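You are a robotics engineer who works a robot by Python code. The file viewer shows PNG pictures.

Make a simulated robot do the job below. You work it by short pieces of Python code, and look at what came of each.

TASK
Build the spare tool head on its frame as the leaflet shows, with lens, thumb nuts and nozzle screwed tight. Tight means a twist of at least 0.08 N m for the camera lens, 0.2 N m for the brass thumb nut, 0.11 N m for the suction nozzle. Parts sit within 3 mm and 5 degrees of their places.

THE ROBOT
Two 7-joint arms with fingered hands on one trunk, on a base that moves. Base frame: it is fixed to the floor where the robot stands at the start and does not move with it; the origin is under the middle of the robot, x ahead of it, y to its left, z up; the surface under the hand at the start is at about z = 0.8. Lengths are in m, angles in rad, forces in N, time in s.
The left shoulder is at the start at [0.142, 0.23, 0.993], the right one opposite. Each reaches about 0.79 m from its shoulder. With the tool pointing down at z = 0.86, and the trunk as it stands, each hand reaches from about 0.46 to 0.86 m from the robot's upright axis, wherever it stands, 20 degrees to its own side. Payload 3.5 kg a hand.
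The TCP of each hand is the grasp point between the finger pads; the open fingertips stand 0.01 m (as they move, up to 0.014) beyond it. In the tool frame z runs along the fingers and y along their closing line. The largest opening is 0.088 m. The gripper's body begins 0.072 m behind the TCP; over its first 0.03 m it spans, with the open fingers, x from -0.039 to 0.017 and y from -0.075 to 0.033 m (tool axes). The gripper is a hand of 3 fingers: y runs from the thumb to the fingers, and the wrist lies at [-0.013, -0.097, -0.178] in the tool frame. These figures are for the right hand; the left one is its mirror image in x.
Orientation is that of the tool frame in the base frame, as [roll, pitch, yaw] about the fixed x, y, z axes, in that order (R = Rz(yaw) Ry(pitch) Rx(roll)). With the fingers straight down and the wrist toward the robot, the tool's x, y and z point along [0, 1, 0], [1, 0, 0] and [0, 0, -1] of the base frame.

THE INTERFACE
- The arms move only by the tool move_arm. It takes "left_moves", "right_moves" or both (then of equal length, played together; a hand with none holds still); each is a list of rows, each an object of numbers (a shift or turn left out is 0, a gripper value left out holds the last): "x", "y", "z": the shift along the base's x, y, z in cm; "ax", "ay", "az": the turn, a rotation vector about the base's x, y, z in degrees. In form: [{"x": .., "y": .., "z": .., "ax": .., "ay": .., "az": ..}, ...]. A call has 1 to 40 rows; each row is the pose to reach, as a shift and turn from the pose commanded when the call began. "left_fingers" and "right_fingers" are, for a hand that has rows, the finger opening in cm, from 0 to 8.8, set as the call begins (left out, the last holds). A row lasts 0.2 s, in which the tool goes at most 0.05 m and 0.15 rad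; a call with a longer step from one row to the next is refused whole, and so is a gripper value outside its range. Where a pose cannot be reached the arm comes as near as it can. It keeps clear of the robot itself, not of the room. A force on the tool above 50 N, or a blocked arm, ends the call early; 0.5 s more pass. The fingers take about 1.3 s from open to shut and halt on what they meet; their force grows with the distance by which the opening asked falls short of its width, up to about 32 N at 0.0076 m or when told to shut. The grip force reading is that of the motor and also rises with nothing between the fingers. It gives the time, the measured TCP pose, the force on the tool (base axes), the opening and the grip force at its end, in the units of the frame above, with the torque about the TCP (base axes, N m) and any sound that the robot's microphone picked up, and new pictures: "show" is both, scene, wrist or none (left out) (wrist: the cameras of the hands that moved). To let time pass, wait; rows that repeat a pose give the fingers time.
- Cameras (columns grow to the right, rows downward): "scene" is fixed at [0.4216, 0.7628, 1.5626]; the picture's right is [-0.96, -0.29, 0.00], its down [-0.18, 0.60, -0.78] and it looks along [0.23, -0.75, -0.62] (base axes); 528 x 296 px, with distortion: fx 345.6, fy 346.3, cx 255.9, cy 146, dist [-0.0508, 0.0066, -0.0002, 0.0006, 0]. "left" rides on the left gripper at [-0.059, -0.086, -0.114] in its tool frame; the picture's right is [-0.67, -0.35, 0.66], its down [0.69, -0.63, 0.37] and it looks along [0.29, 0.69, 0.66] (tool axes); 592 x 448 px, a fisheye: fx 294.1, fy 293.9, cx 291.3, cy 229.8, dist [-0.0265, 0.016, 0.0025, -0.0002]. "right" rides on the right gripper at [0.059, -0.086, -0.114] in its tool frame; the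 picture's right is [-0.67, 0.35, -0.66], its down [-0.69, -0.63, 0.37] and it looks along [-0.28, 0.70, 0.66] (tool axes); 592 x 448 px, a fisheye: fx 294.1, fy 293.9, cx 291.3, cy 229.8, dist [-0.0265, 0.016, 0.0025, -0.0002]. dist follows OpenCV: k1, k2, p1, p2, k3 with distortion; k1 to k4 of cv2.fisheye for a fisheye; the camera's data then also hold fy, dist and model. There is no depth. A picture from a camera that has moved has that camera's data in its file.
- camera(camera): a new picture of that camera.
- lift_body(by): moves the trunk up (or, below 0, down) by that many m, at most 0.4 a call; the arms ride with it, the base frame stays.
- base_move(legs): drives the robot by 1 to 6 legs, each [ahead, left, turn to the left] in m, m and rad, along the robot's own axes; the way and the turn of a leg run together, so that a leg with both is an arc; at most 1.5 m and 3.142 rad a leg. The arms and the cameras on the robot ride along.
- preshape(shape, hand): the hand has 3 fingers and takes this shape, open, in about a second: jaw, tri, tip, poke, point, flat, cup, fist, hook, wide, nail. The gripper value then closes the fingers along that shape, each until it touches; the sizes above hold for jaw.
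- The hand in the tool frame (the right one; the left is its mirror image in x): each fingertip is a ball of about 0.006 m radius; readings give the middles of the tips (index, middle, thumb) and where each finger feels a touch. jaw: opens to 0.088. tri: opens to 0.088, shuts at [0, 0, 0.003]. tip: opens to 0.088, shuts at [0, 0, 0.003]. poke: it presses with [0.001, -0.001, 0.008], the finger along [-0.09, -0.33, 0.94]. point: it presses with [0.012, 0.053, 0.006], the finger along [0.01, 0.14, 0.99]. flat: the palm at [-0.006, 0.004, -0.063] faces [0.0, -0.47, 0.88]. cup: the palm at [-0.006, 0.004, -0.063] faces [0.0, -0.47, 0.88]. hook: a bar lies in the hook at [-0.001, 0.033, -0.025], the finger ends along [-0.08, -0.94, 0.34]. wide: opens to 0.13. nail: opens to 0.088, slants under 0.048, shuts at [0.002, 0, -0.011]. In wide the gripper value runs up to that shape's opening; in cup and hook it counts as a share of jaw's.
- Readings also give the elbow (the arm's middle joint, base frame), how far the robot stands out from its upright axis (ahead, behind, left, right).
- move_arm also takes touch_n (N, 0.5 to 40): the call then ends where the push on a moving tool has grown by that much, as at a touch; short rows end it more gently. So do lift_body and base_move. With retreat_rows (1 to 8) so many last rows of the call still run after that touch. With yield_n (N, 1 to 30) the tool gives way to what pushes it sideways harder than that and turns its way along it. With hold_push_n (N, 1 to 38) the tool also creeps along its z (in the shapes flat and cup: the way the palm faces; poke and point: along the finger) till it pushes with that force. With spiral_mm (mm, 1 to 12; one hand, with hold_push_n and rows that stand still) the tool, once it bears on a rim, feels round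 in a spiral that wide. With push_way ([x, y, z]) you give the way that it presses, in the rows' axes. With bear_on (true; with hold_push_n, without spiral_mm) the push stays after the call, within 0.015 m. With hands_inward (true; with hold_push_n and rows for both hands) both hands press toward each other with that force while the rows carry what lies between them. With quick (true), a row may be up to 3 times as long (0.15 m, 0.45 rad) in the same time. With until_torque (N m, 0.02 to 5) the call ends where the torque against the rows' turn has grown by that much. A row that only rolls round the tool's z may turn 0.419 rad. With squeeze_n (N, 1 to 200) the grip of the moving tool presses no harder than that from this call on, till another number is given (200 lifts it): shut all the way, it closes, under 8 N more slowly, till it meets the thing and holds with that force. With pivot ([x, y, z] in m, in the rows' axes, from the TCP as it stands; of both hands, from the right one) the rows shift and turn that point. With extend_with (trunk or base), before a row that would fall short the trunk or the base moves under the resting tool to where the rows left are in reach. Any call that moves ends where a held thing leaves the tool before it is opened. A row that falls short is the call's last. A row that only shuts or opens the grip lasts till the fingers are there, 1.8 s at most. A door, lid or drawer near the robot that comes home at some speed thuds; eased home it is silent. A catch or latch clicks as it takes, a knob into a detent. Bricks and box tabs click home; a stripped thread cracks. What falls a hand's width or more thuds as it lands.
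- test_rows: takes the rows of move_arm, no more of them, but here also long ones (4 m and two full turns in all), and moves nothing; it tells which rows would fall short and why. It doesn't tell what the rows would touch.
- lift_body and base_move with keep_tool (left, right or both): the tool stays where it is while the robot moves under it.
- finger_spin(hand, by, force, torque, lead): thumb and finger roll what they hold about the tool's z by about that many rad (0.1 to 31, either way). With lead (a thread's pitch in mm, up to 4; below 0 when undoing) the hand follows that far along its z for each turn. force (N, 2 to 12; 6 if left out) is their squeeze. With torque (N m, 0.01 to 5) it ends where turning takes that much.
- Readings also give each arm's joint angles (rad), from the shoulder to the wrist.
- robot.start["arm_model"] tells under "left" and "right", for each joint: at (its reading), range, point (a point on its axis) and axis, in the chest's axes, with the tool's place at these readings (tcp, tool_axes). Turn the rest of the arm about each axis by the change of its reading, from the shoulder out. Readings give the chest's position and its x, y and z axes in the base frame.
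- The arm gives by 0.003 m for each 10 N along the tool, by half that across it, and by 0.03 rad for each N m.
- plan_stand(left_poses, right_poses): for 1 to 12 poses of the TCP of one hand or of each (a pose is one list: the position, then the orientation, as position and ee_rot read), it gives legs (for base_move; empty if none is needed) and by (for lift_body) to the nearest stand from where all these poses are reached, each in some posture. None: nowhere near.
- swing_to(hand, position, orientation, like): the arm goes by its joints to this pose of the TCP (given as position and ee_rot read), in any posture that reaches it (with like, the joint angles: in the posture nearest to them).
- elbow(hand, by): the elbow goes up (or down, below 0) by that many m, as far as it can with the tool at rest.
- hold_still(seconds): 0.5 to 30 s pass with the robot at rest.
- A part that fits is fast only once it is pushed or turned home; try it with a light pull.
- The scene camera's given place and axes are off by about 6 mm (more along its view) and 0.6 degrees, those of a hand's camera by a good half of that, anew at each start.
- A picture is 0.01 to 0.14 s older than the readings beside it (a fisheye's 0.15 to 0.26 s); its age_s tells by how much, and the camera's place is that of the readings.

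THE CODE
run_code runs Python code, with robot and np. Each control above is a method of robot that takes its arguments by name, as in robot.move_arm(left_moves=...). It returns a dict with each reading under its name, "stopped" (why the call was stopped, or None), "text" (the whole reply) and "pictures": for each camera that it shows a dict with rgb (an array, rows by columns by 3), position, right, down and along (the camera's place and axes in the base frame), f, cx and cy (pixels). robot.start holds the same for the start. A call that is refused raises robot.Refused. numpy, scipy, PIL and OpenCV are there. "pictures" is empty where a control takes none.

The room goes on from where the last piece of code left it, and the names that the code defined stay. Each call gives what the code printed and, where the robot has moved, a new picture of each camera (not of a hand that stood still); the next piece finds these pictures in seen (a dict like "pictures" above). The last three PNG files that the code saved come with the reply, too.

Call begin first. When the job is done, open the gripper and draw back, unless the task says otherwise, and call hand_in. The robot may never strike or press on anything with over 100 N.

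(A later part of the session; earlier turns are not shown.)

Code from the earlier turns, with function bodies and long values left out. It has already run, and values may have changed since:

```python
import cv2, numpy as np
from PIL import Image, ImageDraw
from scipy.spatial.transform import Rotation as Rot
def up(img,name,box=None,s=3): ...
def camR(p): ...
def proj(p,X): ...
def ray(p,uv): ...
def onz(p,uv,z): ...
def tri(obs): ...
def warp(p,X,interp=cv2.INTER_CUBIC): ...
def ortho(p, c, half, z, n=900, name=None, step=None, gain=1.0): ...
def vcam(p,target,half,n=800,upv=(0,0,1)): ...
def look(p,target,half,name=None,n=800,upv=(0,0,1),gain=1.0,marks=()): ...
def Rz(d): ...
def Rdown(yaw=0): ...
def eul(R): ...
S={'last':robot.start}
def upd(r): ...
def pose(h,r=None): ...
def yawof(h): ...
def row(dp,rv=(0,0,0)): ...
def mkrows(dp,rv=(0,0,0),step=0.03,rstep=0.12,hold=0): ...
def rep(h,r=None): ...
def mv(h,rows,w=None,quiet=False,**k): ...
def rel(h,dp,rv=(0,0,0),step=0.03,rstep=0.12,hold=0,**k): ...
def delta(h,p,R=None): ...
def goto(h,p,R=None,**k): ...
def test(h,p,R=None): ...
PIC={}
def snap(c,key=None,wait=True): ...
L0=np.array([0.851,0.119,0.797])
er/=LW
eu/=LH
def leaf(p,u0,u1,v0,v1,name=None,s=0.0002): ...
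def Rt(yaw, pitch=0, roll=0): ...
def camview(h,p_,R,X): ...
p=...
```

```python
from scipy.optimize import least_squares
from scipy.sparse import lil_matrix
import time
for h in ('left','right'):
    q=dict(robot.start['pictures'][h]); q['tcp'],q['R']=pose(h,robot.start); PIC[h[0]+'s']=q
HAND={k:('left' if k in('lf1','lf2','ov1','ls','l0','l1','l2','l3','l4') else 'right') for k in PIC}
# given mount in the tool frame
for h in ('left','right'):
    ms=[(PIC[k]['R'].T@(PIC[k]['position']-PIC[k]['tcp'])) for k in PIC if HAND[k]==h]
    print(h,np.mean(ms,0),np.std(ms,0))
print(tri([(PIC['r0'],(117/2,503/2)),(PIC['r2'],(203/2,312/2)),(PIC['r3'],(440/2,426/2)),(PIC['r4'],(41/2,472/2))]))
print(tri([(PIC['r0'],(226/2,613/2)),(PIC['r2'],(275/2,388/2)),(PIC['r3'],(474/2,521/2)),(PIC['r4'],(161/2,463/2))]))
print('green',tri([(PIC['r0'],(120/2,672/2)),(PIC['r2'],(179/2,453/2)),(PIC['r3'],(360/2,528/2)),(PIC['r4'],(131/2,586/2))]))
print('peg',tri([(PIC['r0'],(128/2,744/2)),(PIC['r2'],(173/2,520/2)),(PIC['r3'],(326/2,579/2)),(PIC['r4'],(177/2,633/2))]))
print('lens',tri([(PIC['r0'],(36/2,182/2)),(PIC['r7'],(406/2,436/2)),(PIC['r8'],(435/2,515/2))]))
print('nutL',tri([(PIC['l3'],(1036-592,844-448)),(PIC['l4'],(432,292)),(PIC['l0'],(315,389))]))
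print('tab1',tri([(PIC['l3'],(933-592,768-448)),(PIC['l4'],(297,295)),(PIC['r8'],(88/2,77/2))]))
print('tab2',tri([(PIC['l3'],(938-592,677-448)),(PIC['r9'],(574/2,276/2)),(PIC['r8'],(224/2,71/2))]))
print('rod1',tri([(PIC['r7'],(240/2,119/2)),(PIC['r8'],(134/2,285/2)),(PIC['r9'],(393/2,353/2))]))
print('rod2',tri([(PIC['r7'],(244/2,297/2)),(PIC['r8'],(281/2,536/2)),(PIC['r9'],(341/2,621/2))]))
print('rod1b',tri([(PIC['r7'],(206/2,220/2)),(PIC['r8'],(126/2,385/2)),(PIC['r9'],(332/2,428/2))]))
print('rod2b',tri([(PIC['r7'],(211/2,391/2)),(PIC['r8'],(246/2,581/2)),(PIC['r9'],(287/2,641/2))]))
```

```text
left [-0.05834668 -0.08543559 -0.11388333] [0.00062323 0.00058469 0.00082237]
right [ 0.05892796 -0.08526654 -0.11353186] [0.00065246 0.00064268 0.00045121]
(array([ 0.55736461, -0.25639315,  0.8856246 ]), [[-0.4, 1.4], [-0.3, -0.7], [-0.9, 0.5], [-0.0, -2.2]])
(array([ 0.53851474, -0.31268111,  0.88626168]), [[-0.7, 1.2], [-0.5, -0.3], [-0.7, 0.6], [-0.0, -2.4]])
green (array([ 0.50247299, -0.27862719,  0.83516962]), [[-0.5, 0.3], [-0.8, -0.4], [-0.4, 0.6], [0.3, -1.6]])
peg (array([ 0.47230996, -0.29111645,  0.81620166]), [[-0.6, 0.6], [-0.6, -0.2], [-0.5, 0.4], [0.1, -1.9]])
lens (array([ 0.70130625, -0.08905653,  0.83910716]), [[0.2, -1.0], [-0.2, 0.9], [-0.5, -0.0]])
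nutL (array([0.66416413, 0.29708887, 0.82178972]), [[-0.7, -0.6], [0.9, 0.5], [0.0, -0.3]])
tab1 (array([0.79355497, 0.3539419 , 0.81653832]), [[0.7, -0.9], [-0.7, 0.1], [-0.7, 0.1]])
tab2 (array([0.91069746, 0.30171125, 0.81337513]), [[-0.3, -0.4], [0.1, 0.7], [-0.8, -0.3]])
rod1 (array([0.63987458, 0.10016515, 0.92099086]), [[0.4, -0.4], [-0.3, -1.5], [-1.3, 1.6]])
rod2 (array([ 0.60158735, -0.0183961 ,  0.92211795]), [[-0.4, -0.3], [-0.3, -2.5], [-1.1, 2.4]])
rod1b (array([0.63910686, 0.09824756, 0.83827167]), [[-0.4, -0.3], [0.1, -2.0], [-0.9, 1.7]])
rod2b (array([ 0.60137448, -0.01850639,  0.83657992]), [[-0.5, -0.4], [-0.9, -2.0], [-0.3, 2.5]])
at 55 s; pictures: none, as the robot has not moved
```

```python
for i in range(3):
    r=robot.hold_still(seconds=0.5); print(r['left_position'],r['left_ee_rot'],r['right_position'],r['right_ee_rot'],r['robot x, y, heading'])
    r=robot.camera(camera='left'); print(list(r.keys())[:8], r['pictures']['left']['position'],r['pictures']['left']['along'], r.get('left_position'))
for k in PIC:
    p=PIC[k]; print(k,np.round(p['R'].T@(p['position']-p['tcp']),4), np.round(p['R'].T@p['along'],4), np.round(p['R'].T@p['right'],4))
```

```text
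[0.7029, 0.3598, 0.9502] [-3.14, 0.264, 1.052] [0.5497, -0.2984, 1.0608] [-3.141, -0.002, 1.571] [-0.0001, -0.0026, 0.0]
['stopped', 'text', 'taken', 'pictures'] [0.6152 0.3786 1.0755] [ 0.6527 -0.2527 -0.7142] None
[0.7029, 0.3599, 0.9502] [-3.14, 0.264, 1.052] [0.5497, -0.2984, 1.0608] [-3.141, -0.002, 1.571] [-0.0001, -0.0026, 0.0]
['stopped', 'text', 'taken', 'pictures'] [0.6151 0.3786 1.0755] [ 0.6527 -0.2526 -0.7142] None
[0.7028, 0.3598, 0.9502] [-3.14, 0.264, 1.052] [0.5497, -0.2984, 1.0608] [-3.141, -0.002, 1.571] [-0.0001, -0.0026, 0.0]
['stopped', 'text', 'taken', 'pictures'] [0.6151 0.3786 1.0755] [ 0.6527 -0.2526 -0.7142] None
lf1 [-0.0583 -0.0849 -0.114 ] [0.2868 0.6938 0.6605] [-0.6704 -0.3472  0.6557]
lf2 [-0.0585 -0.0851 -0.1141] [0.2846 0.6931 0.6621] [-0.6714 -0.349   0.6537]
ov1 [-0.0585 -0.0851 -0.1158] [0.285  0.6932 0.6619] [-0.6692 -0.3505  0.6552]
lf3 [ 0.059  -0.0851 -0.1134] [-0.2844  0.6953  0.66  ] [-0.6702  0.3483 -0.6555]
r0 [ 0.0595 -0.0846 -0.1144] [-0.2841  0.6936  0.6619] [-0.6695  0.3508 -0.6548]
r1 [ 0.0577 -0.0859 -0.1138] [-0.2851  0.6935  0.6616] [-0.6725  0.3471 -0.6536]
r2 [ 0.0584 -0.0858 -0.1129] [-0.2846  0.6933  0.6621] [-0.6693  0.3508 -0.655 ]
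r3 [ 0.0587 -0.0856 -0.113 ] [-0.2855  0.6944  0.6605] [-0.6711  0.3471 -0.6551]
r4 [ 0.0593 -0.0853 -0.1134] [-0.2865  0.693   0.6616] [-0.6693  0.3492 -0.6557]
r5 [ 0.0586 -0.0859 -0.1133] [-0.2855  0.6938  0.6611] [-0.6711  0.3477 -0.6549]
r6 [ 0.0582 -0.0843 -0.1132] [-0.2842  0.6941  0.6615] [-0.6698  0.35   -0.655 ]
r7 [ 0.0597 -0.0848 -0.1133] [-0.2847  0.6944  0.6609] [-0.67    0.3491 -0.6552]
r8 [ 0.06   -0.0858 -0.1145] [-0.2859  0.6959  0.6588] [-0.6691  0.3472 -0.6571]
r9 [ 0.0587 -0.0841 -0.1134] [-0.2854  0.6932  0.6618] [-0.67    0.3494 -0.655 ]
l0 [-0.0582 -0.0855 -0.1142] [0.284  0.694  0.6617] [-0.6704 -0.3496  0.6545]
l1 [-0.0572 -0.0863 -0.1135] [0.2848 0.6941 0.6612] [-0.6715 -0.3477  0.6544]
l2 [-0.0577 -0.0865 -0.1133] [0.2839 0.6962 0.6593] [-0.6695 -0.3484  0.6561]
l3 [-0.0596 -0.0854 -0.1125] [0.2845 0.6946 0.6607] [-0.6712 -0.3476  0.6546]
l4 [-0.0589 -0.0857 -0.1137] [0.2871 0.6931 0.6611] [-0.6692 -0.3486  0.6562]
ls [-0.0582 -0.0845 -0.1138] [0.2848 0.6941 0.661 ] [-0.6698 -0.3492  0.6554]
rs [ 0.0595 -0.086  -0.1137] [-0.2845  0.6961  0.6591] [-0.6697  0.3475 -0.6563]
at 56 s; pictures: scene
```

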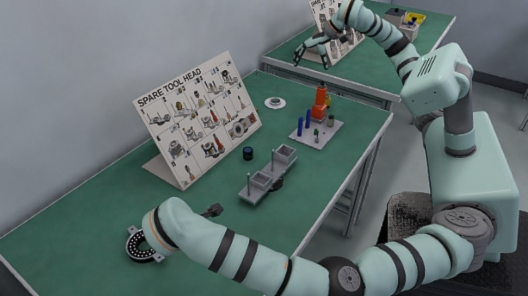

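```python
def patch(p,X,e1,e2,half,s):
    g=np.arange(-half,half+s/2,s)
    Y=X+g[None,:,None]*e1+g[:,None,None]*e2
    uv=proj(p,Y)
    ok=(uv[...,0].min()>2 and uv[...,0].max()<589 and uv[...,1].min()>2 and uv[...,1].max()<445 and np.hypot(uv[...,0]-291,uv[...,1]-230).max()<322)
    area=abs(np.cross(np.append(uv[0,-1]-uv[0,0],0),np.append(uv[-1,0]-uv[0,0],0))[2])
    im=cv2.remap(np.ascontiguousarray(p['rgb']),uv[...,0].astype(np.float32),uv[...,1].astype(np.float32),cv2.INTER_CUBIC).astype(np.float32)
    return im,ok,area
def subpix(m):
    j,i=np.unravel_index(np.argmax(m),m.shape)
    if not(0<i<m.shape[1]-1 and 0<j<m.shape[0]-1): return None
    dx=.5*(m[j,i-1]-m[j,i+1])/(m[j,i-1]-2*m[j,i]+m[j,i+1]); dy=.5*(m[j-1,i]-m[j+1,i])/(m[j-1,i]-2*m[j,i]+m[j+1,i])
    return i+dx,j+dy,m[j,i]
ex=np.array([1.,0,0]); ey=np.array([0,1.,0])
FE=[]
for u,v in [(0.012,0.265),(0.035,0.228),(0.095,0.265),(0.13,0.228),(0.18,0.265),(0.215,0.23),(0.265,0.265),(0.29,0.22),(0.345,0.265),(0.375,0.23),(0.012,0.175),(0.047,0.13),(0.095,0.175),(0.12,0.14),(0.16,0.177),(0.2,0.135),(0.238,0.14),(0.26,0.177),(0.297,0.115),(0.347,0.177),(0.38,0.135),(0.015,0.085),(0.047,0.04),(0.078,0.085),(0.16,0.055),(0.205,0.04),(0.28,0.085),(0.31,0.042),(0.395,0.042),(0.35,0.042)]:
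    FE.append((L0+u*er+v*eu,er,eu,0.016,0.007,0.0005))
for X,hf in [([0.7648,-0.3607,0.8158],0.008),([0.664,0.297,0.818],0.008),([0.5574,-0.2564,0.886],0.005),([0.5385,-0.3127,0.886],0.005),([0.501,-0.4934,0.843],0.008),([0.4585,-0.3493,0.852],0.006),([0.7013,-0.089,0.839],0.012),([0.7936,0.354,0.816],0.007),([0.911,0.302,0.815],0.007),([0.852,0.328,0.815],0.035),([0.5025,-0.2786,0.835],0.0045),([0.702,-0.452,0.803],0.04)]:
    FE.append((np.array(X),ex,ey,hf,0.006,0.00025))
def match(PICS,FE,thr=0.85):
    OBS=[]
    for fi,(X,e1,e2,hf,sr,s) in enumerate(FE):
        c={k:patch(p,X,e1,e2,hf,s) for k,p in PICS.items()}
        ks=sorted([k for k in c if c[k][1] and c[k][0].std()>8],key=lambda k:-c[k][2])
        big={k:patch(PICS[k],X,e1,e2,hf+sr,s)[0] for k in ks}
        best=[]
        for kr in ks[:5]:
            T=cv2.GaussianBlur(c[kr][0],(0,0),1.2); o=[]
            for k in ks:
                m=subpix(cv2.matchTemplate(cv2.GaussianBlur(big[k],(0,0),0.8),T,cv2.TM_CCOEFF_NORMED))
                if m and m[2]>thr:
                    n=round(sr/s); Y=X+(m[0]-n)*s*e1+(m[1]-n)*s*e2
                    o.append((fi,k,proj(PICS[k],Y)))
            if len(o)>len(best)+1: best=o
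        if len(best)>=3: OBS+=best
    return OBS
OBS=match(PIC,FE)
print(len(OBS),{k:sum(o[1]==k for o in OBS) for k in PIC})
def corr(p,d):
    q=dict(p); R=camR(p)  # rows are cam axes
    q['position']=p['position']+R.T@d[:3]
    Rn=Rot.from_rotvec(d[3:]).as_matrix().T@R
    q['right'],q['down'],q['along']=Rn
    return q
keys=list(PIC)
def BA(OBS,perview=None):
    fis=sorted({o[0] for o in OBS}); ix={f:i for i,f in enumerate(fis)}
    by={k:([ix[o[0]] for o in OBS if o[1]==k],np.array([o[2] for o in OBS if o[1]==k])) for k in keys}
    nv=len(keys)*6 if perview else 0
    def res(x):
        Xs=x[12+nv:].reshape(-1,3); out=[]
        for j,k in enumerate(keys):
            if not by[k][0]: continue
            d=x[:6] if HAND[k]=='left' else x[6:12]
            if perview: d=d+x[12+6*j:18+6*j]
            out.append(((proj(corr(PIC[k],d),Xs[by[k][0]])-by[k][1])/0.2).ravel())
        pr=[x[:12]/np.tile([.004]*3+[.006]*3,2)]
        if perview: pr.append(x[12:12+nv]/np.tile([perview[0]]*3+[perview[1]]*3,len(keys)))
        return np.concatenate(out+pr)
    x0=np.concatenate([np.zeros(12+nv),np.array([FE[f][0] for f in fis]).ravel()])
    s=least_squares(res,x0,loss='soft_l1',x_scale=0.001,max_nfev=30)
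    r=s.fun[:2*len(OBS)]*0.2
    print('rms',np.sqrt(np.mean(r**2)),'med',np.median(abs(r)))
    cov=np.linalg.inv(s.jac.T@s.jac)
    print(np.round(s.x[:12]*1000,2),'\n',np.round(np.sqrt(np.diag(cov)[:12])*1000,2))
    return s,dict(zip(fis,s.x[12+nv:].reshape(-1,3)))
t=time.time()
s1,X1=BA(OBS); print(time.time()-t)
s2,X2=BA(OBS,(0.0006,0.001)); print(time.time()-t)
print(np.round(s2.x[12:12+6*len(keys)].reshape(-1,6)*1000,2))
for f in X1:
    if f>=30: print(f,np.round(X1[f],4),np.round(X2[f],4),sum(o[0]==f for o in OBS))
```

```text
406 {'lf1': 19, 'lf2': 20, 'ov1': 23, 'lf3': 21, 'r0': 15, 'r1': 4, 'r2': 17, 'r3': 35, 'r4': 7, 'r5': 5, 'r6': 32, 'r7': 27, 'r8': 26, 'r9': 12, 'l0': 26, 'l1': 20, 'l2': 20, 'l3': 4, 'l4': 3, 'ls': 30, 'rs': 40}
rms 0.4084581067314282 med 0.21471124930346264
[ 5.62  1.06  0.65 -0.85 -0.78  2.39 -5.33  0.81 -0.61  0.78  3.2  -1.45] 
 [0.48 0.27 0.42 0.33 0.37 0.33 0.43 0.31 0.44 0.32 0.32 0.28]
20.67050290107727
rms 0.06523338075018856 med 0.035222679016499114
[ 3.51  2.1   2.49  0.83  2.89  1.97 -4.55 -0.28  0.27 -0.7   2.5  -1.39] 
 [1.34 0.98 1.25 1.15 1.18 1.24 1.3  0.89 1.23 1.11 0.98 1.13]
79.28519463539124
[[ 1.3  -0.14  0.    0.07  1.1   0.49]
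 [ 0.52 -1.12  0.5   1.01  0.18  0.71]
 [-0.15  0.25  0.37 -0.78 -0.46 -1.8 ]
 [-0.33  0.04 -0.04 -0.46 -0.02 -0.36]
 [-0.37 -0.24  1.3  -0.07  0.31  0.52]
 [-1.53 -0.28  0.44  0.25 -0.29 -0.68]
 [ 0.39 -0.17 -1.16  1.85  0.86 -0.4 ]
 [-0.21 -0.08  0.53  0.26 -0.39  0.37]
 [ 0.04 -0.73 -0.5   0.23 -0.9   0.02]
 [ 0.56  0.49 -0.42 -0.1   0.32  0.16]
 [ 0.25  0.35 -0.36 -1.04  0.65  0.61]
 [ 0.32  0.35 -0.22 -0.27  0.77  0.5 ]
 [-1.04 -0.8   0.99  0.33 -1.12 -1.09]
 [ 0.45  0.41  0.16 -0.36  0.27 -0.66]
 [ 0.21  0.45 -0.05  0.91  0.7  -1.01]
 [-0.52  0.22 -1.   -0.31 -0.15  0.6 ]
 [ 0.22 -1.27  0.44 -0.3   0.01 -1.37]
 [-0.03 -0.    0.2  -0.05 -0.17 -0.16]
 [-1.52  0.16 -0.14  0.13 -0.15  0.55]
 [-0.17  0.26 -1.63 -0.38 -0.7   0.64]
 [ 0.15  0.33 -0.16  0.01 -0.73  0.59]]
30 [ 0.762  -0.3557  0.8156] [ 0.7626 -0.3564  0.8159] 10
31 [0.6613 0.2936 0.8186] [0.6635 0.2959 0.8164] 7
32 [ 0.5571 -0.2533  0.8804] [ 0.5586 -0.2536  0.88  ] 10
33 [ 0.5384 -0.3101  0.88  ] [ 0.5397 -0.3104  0.8801] 7
34 [ 0.5011 -0.4891  0.8421] [ 0.5025 -0.4895  0.8413] 7
35 [ 0.4591 -0.346   0.8489] [ 0.4604 -0.3463  0.8488] 9
36 [ 0.7    -0.0859  0.8351] [ 0.702  -0.0857  0.834 ] 15
37 [0.7854 0.3471 0.817 ] [0.7874 0.3486 0.8155] 10
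38 [0.8993 0.2976 0.818 ] [0.9024 0.2993 0.8161] 6
39 [0.8463 0.3244 0.8153] [0.8481 0.3257 0.8137] 4
40 [ 0.5048 -0.2767  0.8266] [ 0.5062 -0.277   0.8261] 7
41 [ 0.699  -0.4483  0.8035] [ 0.6981 -0.4474  0.8063] 5
at 56 s; pictures: none, as the robot has not moved
```

```python
MT={};MR={}
for h in ('left','right'):
    ks=[k for k in PIC if HAND[k]==h]
    MT[h]=np.mean([PIC[k]['R'].T@(PIC[k]['position']-PIC[k]['tcp']) for k in ks],0)
    MR[h]=Rot.from_matrix([PIC[k]['R'].T@camR(PIC[k]).T for k in ks]).mean().as_matrix()
a=[];b=[]
for j,k in enumerate(keys):
    p=PIC[k];h=HAND[k]
    a.append(np.r_[camR(p)@(p['tcp']+p['R']@MT[h]-p['position']),Rot.from_matrix(camR(p)@p['R']@MR[h]).as_rotvec()]); b.append(s2.x[12+6*j:18+6*j])
a=np.array(a);b=np.array(b)
print('slope',(a*b).sum(0)/(a*a).sum(0),'std a',a.std(0)*1000,'std b',b.std(0)*1000)
DM={'left':s2.x[:6],'right':s2.x[6:12]}
def toolcam(h,p,d):
    q=dict(p); q['position']=MT[h].copy(); q['right'],q['down'],q['along']=MR[h].T
    return corr(q,d)
ims=[]
for h,k in (('left','l3'),('right','r4')):
    for t in robot.start[h+'_fingertips']:
        q=toolcam(h,PIC[k],DM[h]); q0=toolcam(h,PIC[k],np.zeros(6))
        v=look(q,t,0.015,None,400,upv=(0,0,-1),gain=2)
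        I=Image.fromarray(v['shown']); D=ImageDraw.Draw(I); D.ellipse([120,120,280,280],outline=(255,0,255))
        ims.append(np.array(I)); print(proj(q,t),proj(q0,t))
Image.fromarray(np.vstack([np.hstack(ims[:3]),np.hstack(ims[3:])])).save('a.png')
```

```text
slope [0.27454849 0.08410315 0.49249274 0.10143781 0.31780351 0.19471528] std a [0.59366101 0.71842228 0.57434585 1.21835374 1.0768458  1.32878817] std b [0.65987479 0.50215931 0.67042049 0.61799552 0.59206061 0.7433782 ]
[274.55800905 216.37799093] [281.21262327 219.60302519]
[260.48500192 232.49947869] [267.06455488 235.37773128]
[336.95254044 363.77757085] [344.29331136 364.96636615]
[309.5789009  222.08397679] [303.07510439 221.81715268]
[323.21028325 236.31174303] [316.95804087 236.03734498]
[248.11875962 368.63202744] [238.79080037 367.52649188]
at 56 s; pictures: a.png
```

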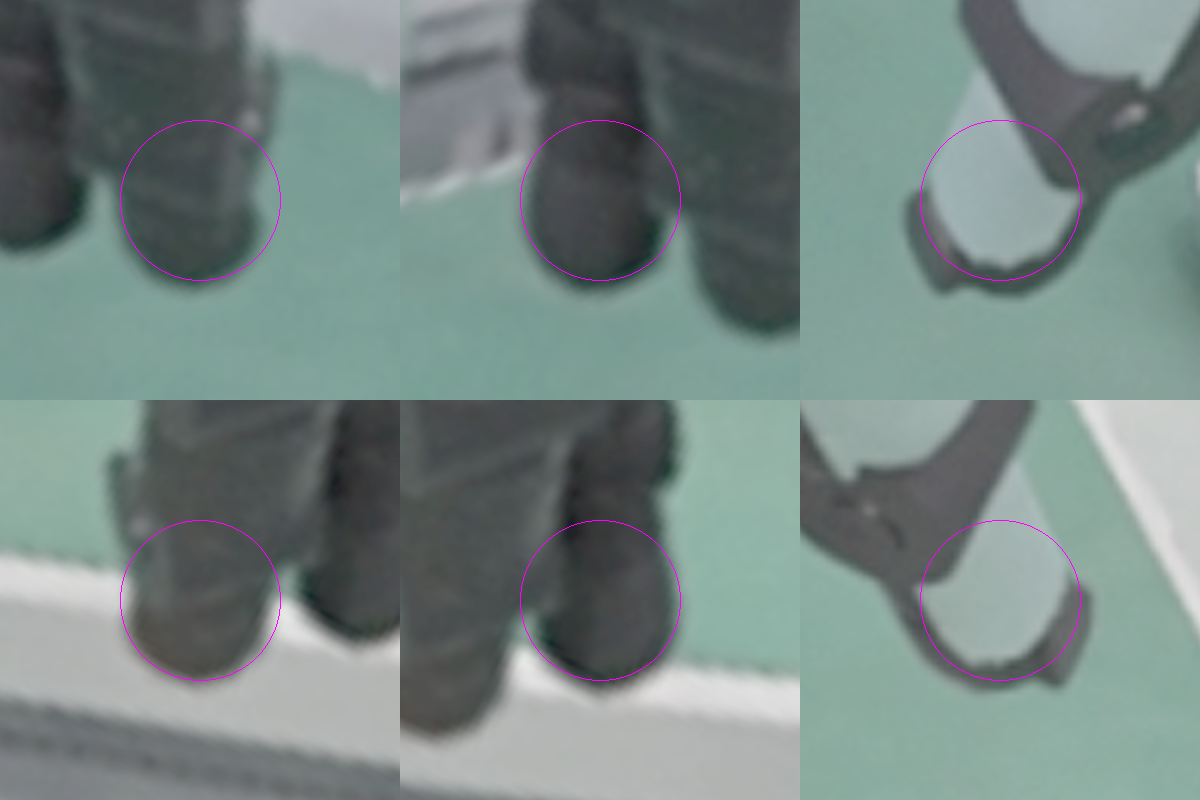

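```python
def fuse(p,h,w=0.4):
    q=dict(p); q['position']=(1-w)*p['position']+w*(p['tcp']+p['R']@MT[h])
    Rc=camR(p).T; rv=Rot.from_matrix(Rc.T@p['R']@MR[h]).as_rotvec()*0.3
    q['right'],q['down'],q['along']=(Rc@Rot.from_rotvec(rv).as_matrix()).T
    return q
RAW=dict(PIC)
PIC={k:fuse(RAW[k],HAND[k]) for k in keys}
def BA2(OBS,pv=(0.0005,0.0009)):
    fis=sorted({o[0] for o in OBS}); ix={f:i for i,f in enumerate(fis)}
    by={k:([ix[o[0]] for o in OBS if o[1]==k],np.array([o[2] for o in OBS if o[1]==k])) for k in keys}
    nv=len(keys)*6
    tips={h:np.array(robot.start[h+'_fingertips']) for h in DM}
    tuv={h:proj(toolcam(h,PIC['l0'],DM[h]),tips[h]) for h in DM}
    def res(x):
        Xs=x[12+nv:].reshape(-1,3); out=[]
        for j,k in enumerate(keys):
            d=(x[:6] if HAND[k]=='left' else x[6:12])+x[12+6*j:18+6*j]
            out.append(((proj(corr(PIC[k],d),Xs[by[k][0]])-by[k][1])/0.1).ravel())
        pr=[x[:12]/np.tile([.003]*3+[.005]*3,2),x[12:12+nv]/np.tile([pv[0]]*3+[pv[1]]*3,len(keys))]
        for h,d in (('left',x[:6]),('right',x[6:12])): pr.append(((proj(toolcam(h,PIC['l0'],d),tips[h])-tuv[h])/1.0).ravel())
        return np.concatenate(out+pr)
    x0=s2.x.copy()
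    n=len(res(x0)); J=lil_matrix((n,len(x0))); i=0
    for j,k in enumerate(keys):
        for f in by[k][0]:
            o=0 if HAND[k]=='left' else 6
            J[i:i+2,o:o+6]=1; J[i:i+2,12+6*j:18+6*j]=1; J[i:i+2,12+nv+3*f:15+nv+3*f]=1; i+=2
    for a in range(12+nv): J[i+a,a]=1
    J[i+12+nv:,:12]=1
    from scipy.optimize._numdiff import approx_derivative,group_columns
    g=group_columns(J); x=x0
    for it in range(6):
        r=res(x); A=approx_derivative(res,x,method='2-point',abs_step=1e-7,sparsity=(J,g)).toarray()
        w=np.ones(n); w[:i]=(1+r[:i]**2)**-.25
        x=x-np.linalg.lstsq(A*w[:,None],r*w,rcond=None)[0]
    print('rms',np.sqrt(np.mean(res(x)[:i]**2))*.1,np.round(x[:12]*1000,2),np.round(np.sqrt(np.diag(np.linalg.inv(A.T@A))[:12])*1000,2))
    return x,dict(zip(fis,x[12+nv:].reshape(-1,3)))
x3,X3=BA2(OBS)
DM={'left':x3[:6],'right':x3[6:12]}
C={k:corr(PIC[k],DM[HAND[k]]+x3[12+6*j:18+6*j]) for j,k in enumerate(keys)}
for f in X3:
    if f>=30: print(f,np.round(X3[f],4))
print('rod1',tri([(C['r7'],(240/2,119/2)),(C['r8'],(134/2,285/2)),(C['r9'],(393/2,353/2))]))
print('rod2',tri([(C['r7'],(244/2,297/2)),(C['r8'],(281/2,536/2)),(C['r9'],(341/2,621/2))]))
print('rod1b',tri([(C['r7'],(206/2,220/2)),(C['r8'],(126/2,385/2)),(C['r9'],(332/2,428/2))]))
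print('rod2b',tri([(C['r7'],(211/2,391/2)),(C['r8'],(246/2,581/2)),(C['r9'],(287/2,641/2))]))
def orot(p,c,yaw,half,n=400,step=0.005,gain=1.0,circles=(),rects=()):
    # picture: up = direction yaw, right = yaw-90; ticks in mm
    a=np.radians(yaw); f=np.array([np.cos(a),np.sin(a),0]); r=np.array([np.sin(a),-np.cos(a),0])
    g=(np.arange(n)-n/2)*2*half/n
    im=warp(p,np.asarray(c)+g[None,:,None]*r-g[:,None,None]*f)
    if gain!=1: im=(255*(im/255.)**(1/gain)).astype(np.uint8)
    I=Image.fromarray(im); D=ImageDraw.Draw(I,'RGBA'); k=n/2/half
    if step:
        for t in np.arange(-np.floor(half/step),np.floor(half/step)+1)*step:
            u=n/2+t*k; al=110 if abs(t)<1e-9 else 35
            D.line([u,0,u,n],fill=(255,0,0,al)); D.line([0,u,n,u],fill=(255,0,0,al))
    for rr in circles: D.ellipse([n/2-rr*k,n/2-rr*k,n/2+rr*k,n/2+rr*k],outline=(255,0,255,200))
    for w,hh in rects: D.rectangle([n/2-w/2*k,n/2-hh/2*k,n/2+w/2*k,n/2+hh/2*k],outline=(255,0,255,200))
    return np.array(I)
def grid(ims,name,cols=3):
    ims=list(ims)
    while len(ims)%cols: ims.append(np.zeros_like(ims[0]))
    Image.fromarray(np.vstack([np.hstack(ims[i:i+cols]) for i in range(0,len(ims),cols)])).save(name)
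FY=-18.0
grid([orot(C[k],[0.621,0.041,0.85],FY,0.04) for k in ('r7','r8','r9','l0','l1','l2')],'a.png')
grid([orot(C[k],[0.580,-0.09,0.865],FY,0.04) for k in ('r7','r8','r9','l0','l1','r6')],'b.png')
```

```text
rms 0.06111972064432795 [ 3.69  1.67  0.3  -0.02  2.62  0.92 -4.36 -0.41 -1.1   0.36  1.85 -2.63] [0.27 0.28 0.42 0.69 0.69 0.63 0.27 0.26 0.37 0.64 0.58 0.58]
30 [ 0.7609 -0.3552  0.8183]
31 [0.6614 0.295  0.8183]
32 [ 0.5575 -0.2531  0.8821]
33 [ 0.5387 -0.3097  0.8822]
34 [ 0.5021 -0.4885  0.8431]
35 [ 0.4597 -0.3456  0.8509]
36 [ 0.7001 -0.0855  0.8363]
37 [0.7848 0.3477 0.8176]
38 [0.8994 0.2986 0.8183]
39 [0.8453 0.3249 0.8158]
40 [ 0.5052 -0.2765  0.8285]
41 [ 0.6966 -0.4459  0.8089]
rod1 (array([0.6374916 , 0.10248203, 0.91815415]), [[0.5, -0.2], [-0.0, -0.4], [-0.8, 0.3]])
rod2 (array([ 0.59945974, -0.01634824,  0.91904711]), [[-0.1, 0.1], [0.5, -0.5], [-0.6, -0.0]])
rod1b (array([0.63696504, 0.1004683 , 0.83498551]), [[-0.3, -0.0], [0.5, -1.0], [-0.6, 0.5]])
rod2b (array([ 0.59940918, -0.01667297,  0.83303379]), [[-0.2, -0.1], [-0.2, -0.6], [-0.1, 0.8]])
at 56 s; pictures: a.png, b.png
```

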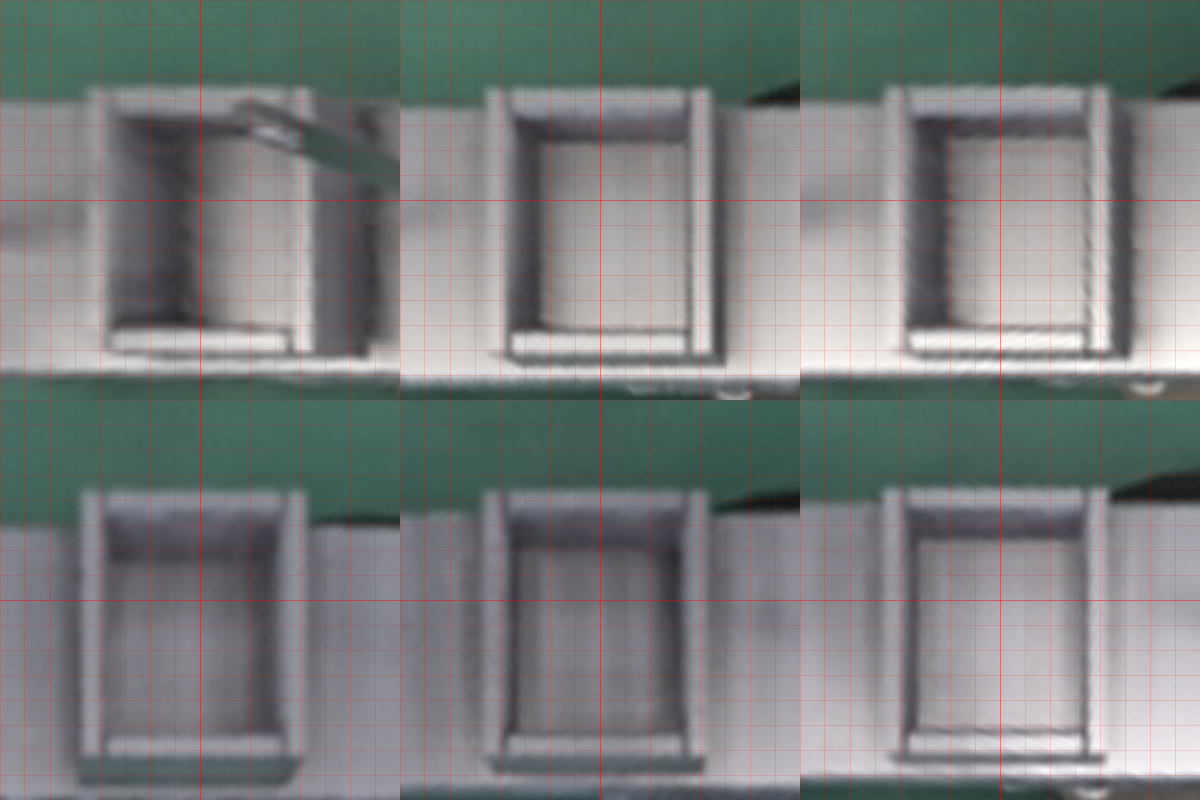

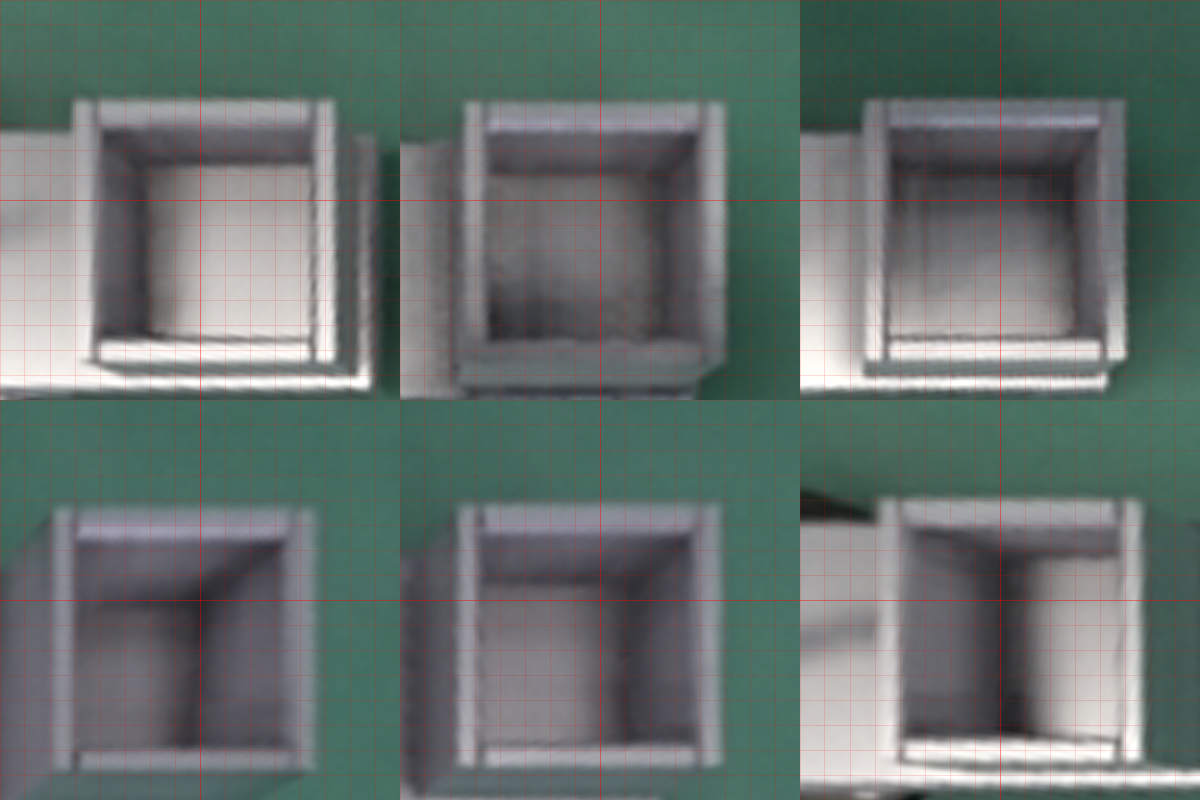

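```python
def triO(c,yaw,half,obs,n=400):
    a=np.radians(yaw); f=np.array([np.cos(a),np.sin(a),0]); r=np.array([np.sin(a),-np.cos(a),0]); s=2*half/n
    o=[]
    for k,(u,v) in obs.items():
        p=C[k]; o.append((p,proj(p,np.asarray(c)+(u-n/2)*s*r-(v-n/2)*s*f)))
    X,e=tri(o); print(np.round(X,4),e); return X
PK1=triO([0.621,0.041,0.85],FY,0.04,dict(r7=(201.5,220.5),r8=(199.5,220.5),r9=(198.5,220),l0=(192.5,223),l1=(195.5,222.5),l2=(196,221)))
PK2=triO([0.580,-0.09,0.865],FY,0.04,dict(r7=(204.5,230),r8=(194.5,231.5),r9=(195.5,229),l0=(184.5,238),l1=(189.5,235),r6=(211,230)))
print(np.degrees(np.arctan2(*(PK1-PK2)[[0,1]])),np.linalg.norm((PK1-PK2)[:2]))
grid([orot(C[k],[0.5021,-0.4885,0.843],15,0.04) for k in ('r0','r1','r2','r3','r4','r5')],'a.png')
grid([look(C[k],[0.5021,-0.4885,0.825],0.045,None,400)['shown'] for k in ('r0','r1','r2','r3','r4','r5')],'b.png')
```

```text
[0.6178 0.0431 0.848 ] [[0.0, 0.2], [-0.3, -0.2], [-0.1, 0.0], [0.1, -0.1], [-0.1, -0.1], [-0.1, -0.0]]
[ 0.5752 -0.0881  0.8608] [[-0.1, 0.0], [-0.1, -0.0], [-0.4, 0.0], [-0.2, -0.2], [-0.3, -0.0], [0.0, 0.1]]
18.02068849397362 0.13794612702389394
at 56 s; pictures: a.png, b.png
```

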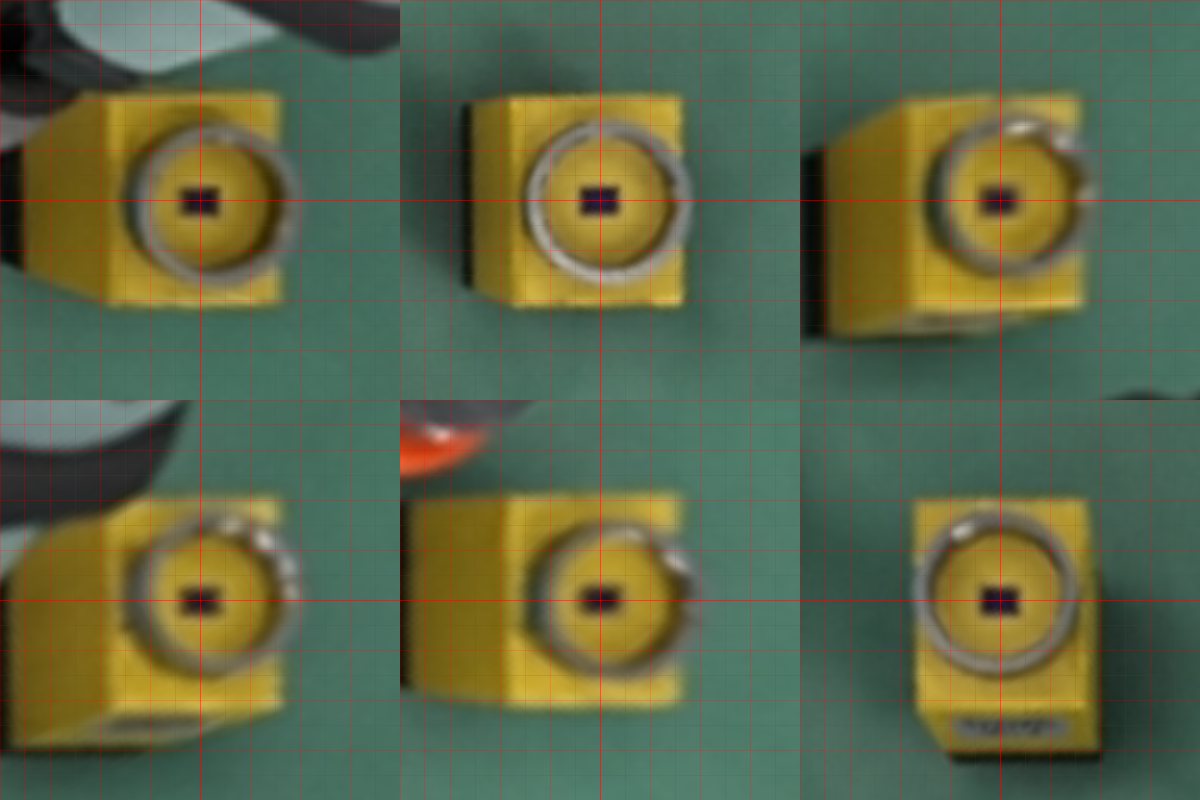

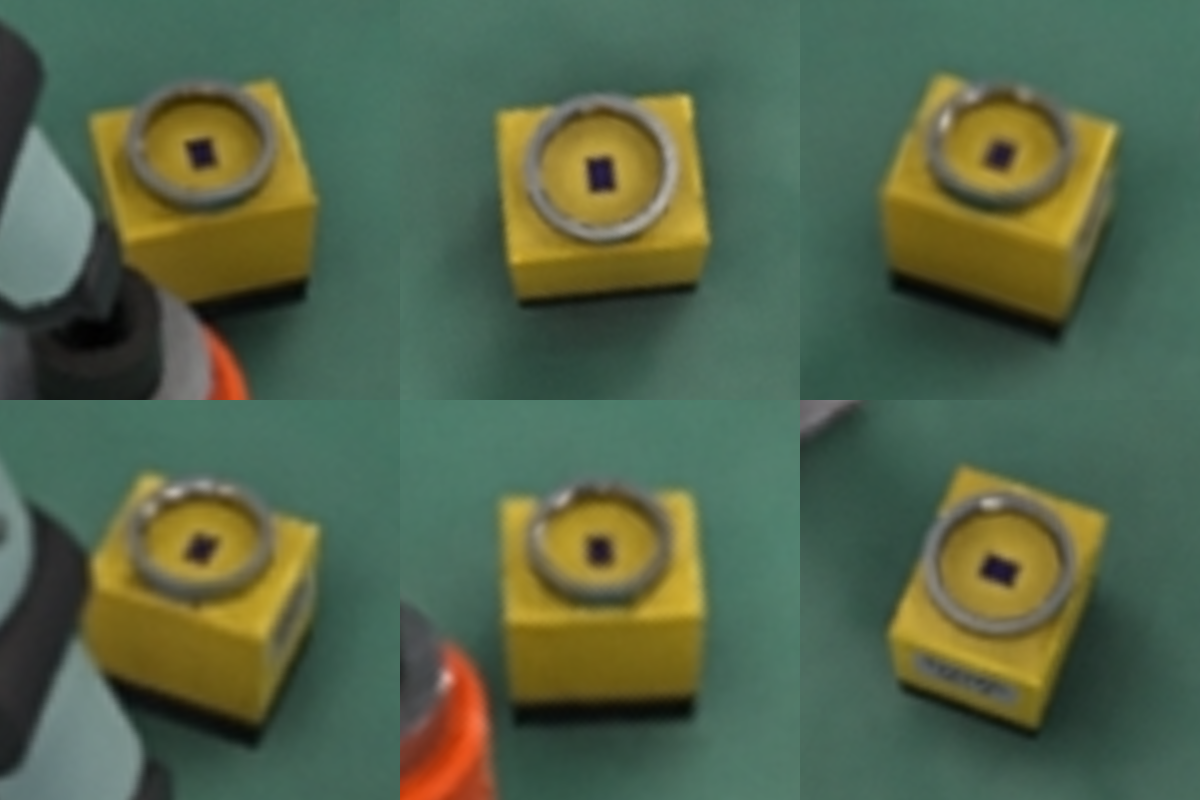

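```python
def cam(h,key=None,wait=True):
    p=snap(h,None,wait); q=fuse(p,h); 
    Rt_=camR(q).T@MR[h].T
    tcp=q['position']-Rt_@MT[h]
    q=corr(q,DM[h]); q['tcp']=tcp; q['R']=Rt_; q['h']=h
    if key: C[key]=q
    return q
def rep(h,r=None):
    r=r or S['last']; p,R=pose(h,r)
    tilt=Rot.from_matrix(R@Rdown(np.degrees(np.arctan2(R[1,1],R[0,1]))).T).as_rotvec()
    extra=[l for l in r['text'].split('\n') if not l.startswith(('left_','right_','t:','trunk travel','robot x','stands out','chest','left joints allow','right joints allow')) and l.strip()]
    tt=[l for l in r['text'].split('\n') if l.startswith(h+'_') and 'touch' in l]
    print('%s t=%.1f p=%s yaw=%.1f tilt=%s F=%s M=%s w=%.4f g=%.1f'%(h[0].upper(),r['t'],np.round(p,4).tolist(),np.degrees(np.arctan2(R[1,1],R[0,1])),np.round(np.degrees(tilt[:2]),1).tolist(),r[h+'_ft_force'],r[h+'_moment'],r[h+'_gripper_width'],r[h+'_grasp_force']),r['stopped'] or '',*tt,*extra)
def safe(h,p_,R=None,**k):
    t=test(h,p_,R)
    if not t.startswith('every row'): raise Exception(t)
    return goto(h,p_,R,**k)
upd(robot.hold_still(seconds=0.5))
safe('left',[0.70,0.25,0.92],Rt(-50))
safe('right',[0.50,-0.49,1.05],Rt(15))
safe('right',[0.502,-0.488,0.885],Rt(15),w=0.07)
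p=cam('right','c0')
print(p['tcp'])
grid([orot(p,[0.5021,-0.4882,0.842],15,0.04,600,rects=[(0.034,0.042)]),look(p,[0.502,-0.488,0.85],0.08,None,600)['shown']],'a.png',2)
```

```text
L t=58.1 p=[0.6993, 0.2497, 0.9215] yaw=-50.1 tilt=[0.0, -0.1] F=[-0.6, 0.2, -0.3] M=[0.01, -0.01, 0.01] w=0.0877 g=0.0 
R t=60.1 p=[0.502, -0.4932, 1.0512] yaw=14.8 tilt=[-0.1, 0.0] F=[0.1, 0.0, 0.8] M=[0.0, 0.02, 0.0] w=0.0877 g=0.1 
R t=62.4 p=[0.5027, -0.4876, 0.885] yaw=15.3 tilt=[0.0, 0.1] F=[-0.2, -0.5, 1.1] M=[0.02, -0.03, 0.02] w=0.0694 g=0.1 
[ 0.5023559  -0.48717262  0.8841374 ]
at 63 s; pictures: scene, right, left, a.png
```

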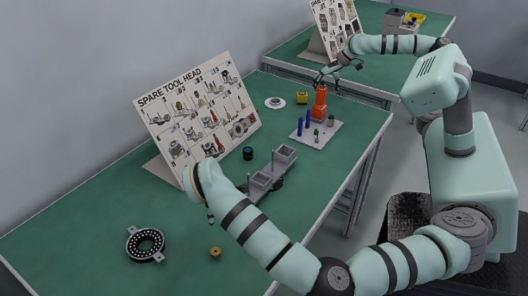

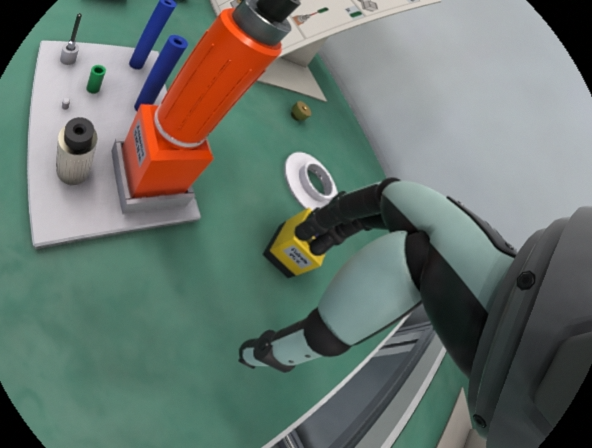

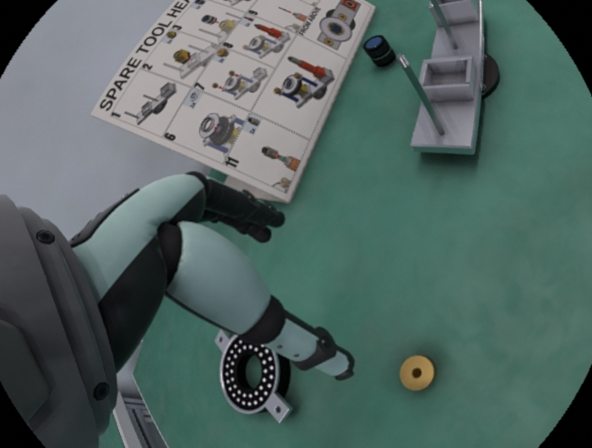

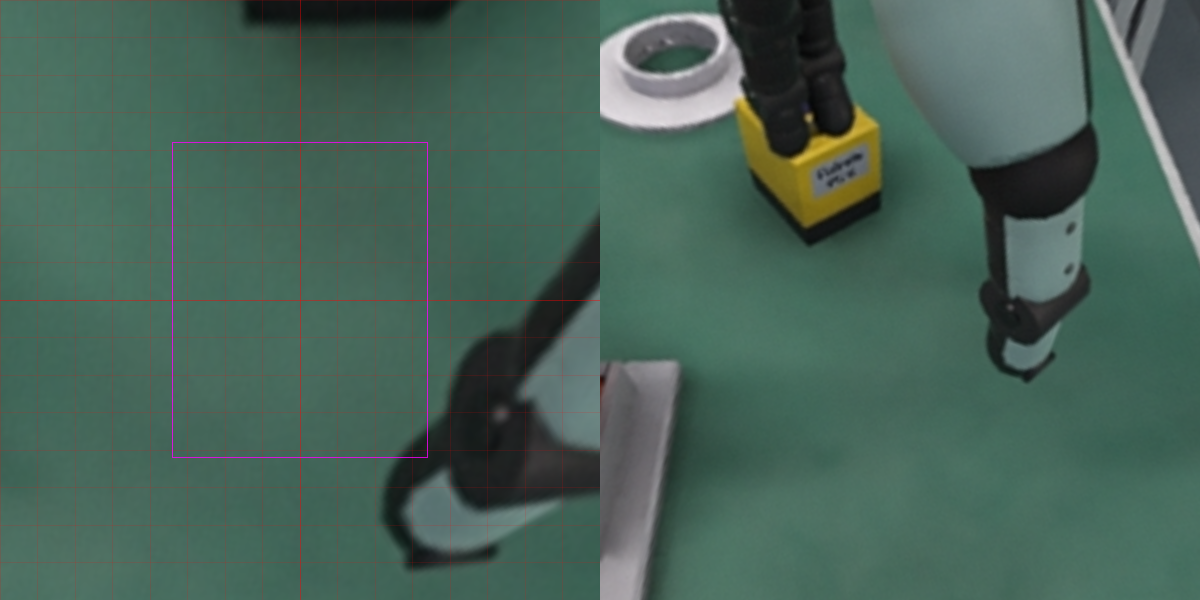

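```python
print(S['last']['text'])
safe('right',[0.502,-0.488,0.96],Rt(15))
p=cam('right','c1')
sc=snap('scene',wait=False)
grid([cv2.resize(x['rgb'][70:170,240:360],None,fx=5,fy=5,interpolation=cv2.INTER_CUBIC) for x in (robot.start['pictures']['scene'],sc)],'a.png',2)
ortho(p,(0.6,-0.42),(0.2,0.2),0.842,900,'b.png',0.02)
```

```text
t: 62.9
left_position: [0.6995, 0.2497, 0.9215]
left_ee_rot: [-3.14, -0.001, 0.696]
left_ft_force: [-0.3, -0.1, -0.9]
left_mean force: [-0.15, -0.14, -0.01]
left_moment: [0.0, 0.01, 0.01]
left_gripper_width: 0.0877
left_grasp_force: 0.1
left_shape: jaw
left_fingertips: [[-0.0058, 0.0491, 0.0018], [0.0093, 0.0506, 0.0036], [0.0001, -0.0494, 0.0005]]
left_joint angles: [1.73, 1.126, -0.841, 1.164, 2.22, -1.604, 0.037]
left_elbow: [0.3858, 0.4118, 1.0053]
right_position: [0.5027, -0.4876, 0.885]
right_ee_rot: [-3.14, -0.001, 1.837]
right_ft_force: [0.0, -0.7, -1.2]
right_mean force: [-0.17, 0.18, -0.09]
right_moment: [0.02, 0.0, 0.0]
right_gripper_width: 0.0694
right_grasp_force: 0.0
right_shape: jaw
right_fingertips: [[0.005, 0.0405, 0.0025], [-0.0094, 0.0404, 0.0029], [0.0004, -0.0427, 0.0018]]
right_joint angles: [1.655, 2.166, -1.354, 1.843, 2.335, -0.986, -0.002]
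right_elbow: [0.12, -0.5167, 1.0803]
trunk travel left (down, up): [-0.075, 0.379]
robot x, y, heading: [-0.0001, -0.0026, 0.0]
stands out: [0.753, 0.244, 0.484, 0.595]
chest position: [0.0861, -0.0006, 0.9791]
chest axes: [[0.9281, 0.0003, -0.3722], [0.0, 1.0, 0.0007], [0.3722, -0.0006, 0.9281]]
R t=63.9 p=[0.501, -0.487, 0.9601] yaw=14.7 tilt=[0.1, 0.1] F=[0.0, -0.5, -0.4] M=[0.0, 0.02, 0.01] w=0.0694 g=0.1
at 64 s; pictures: scene, right, a.png, b.png
```

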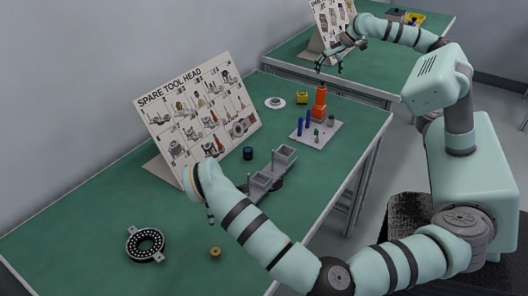

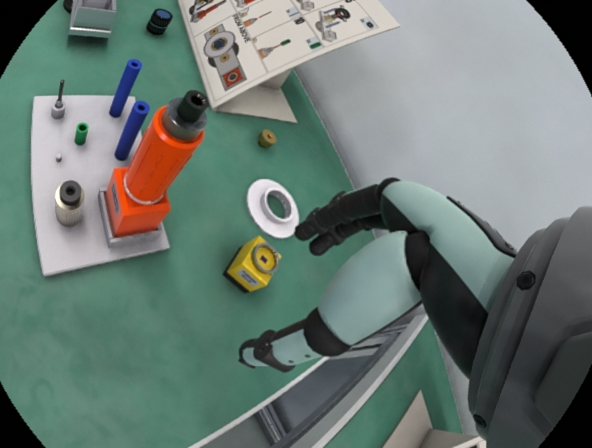

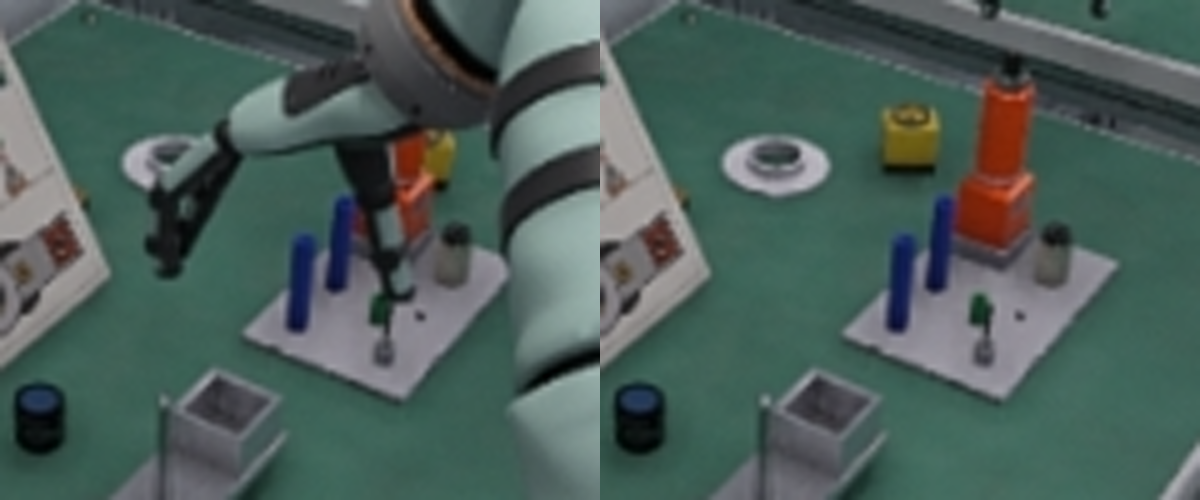

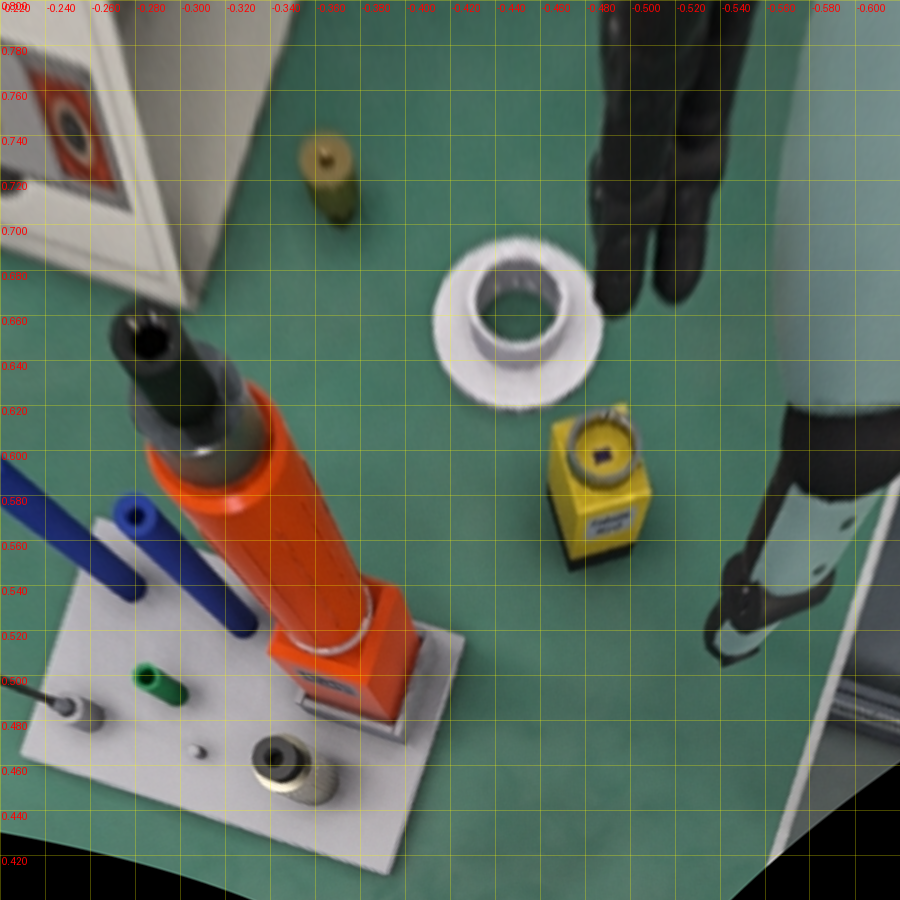

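```python
safe('right',[0.597,-0.488,0.92],Rt(15))
p=cam('right','c2')
grid([orot(C[k],[0.597,-0.488,0.843],15,0.04,600,rects=[(0.034,0.042)]) for k in ('c1','c2')],'a.png',2)
```

```text
R t=65.6 p=[0.5966, -0.4888, 0.9201] yaw=14.8 tilt=[0.1, 0.1] F=[0.8, -0.2, -1.0] M=[-0.03, -0.01, 0.04] w=0.0694 g=0.0
at 66 s; pictures: scene, right, a.png
```

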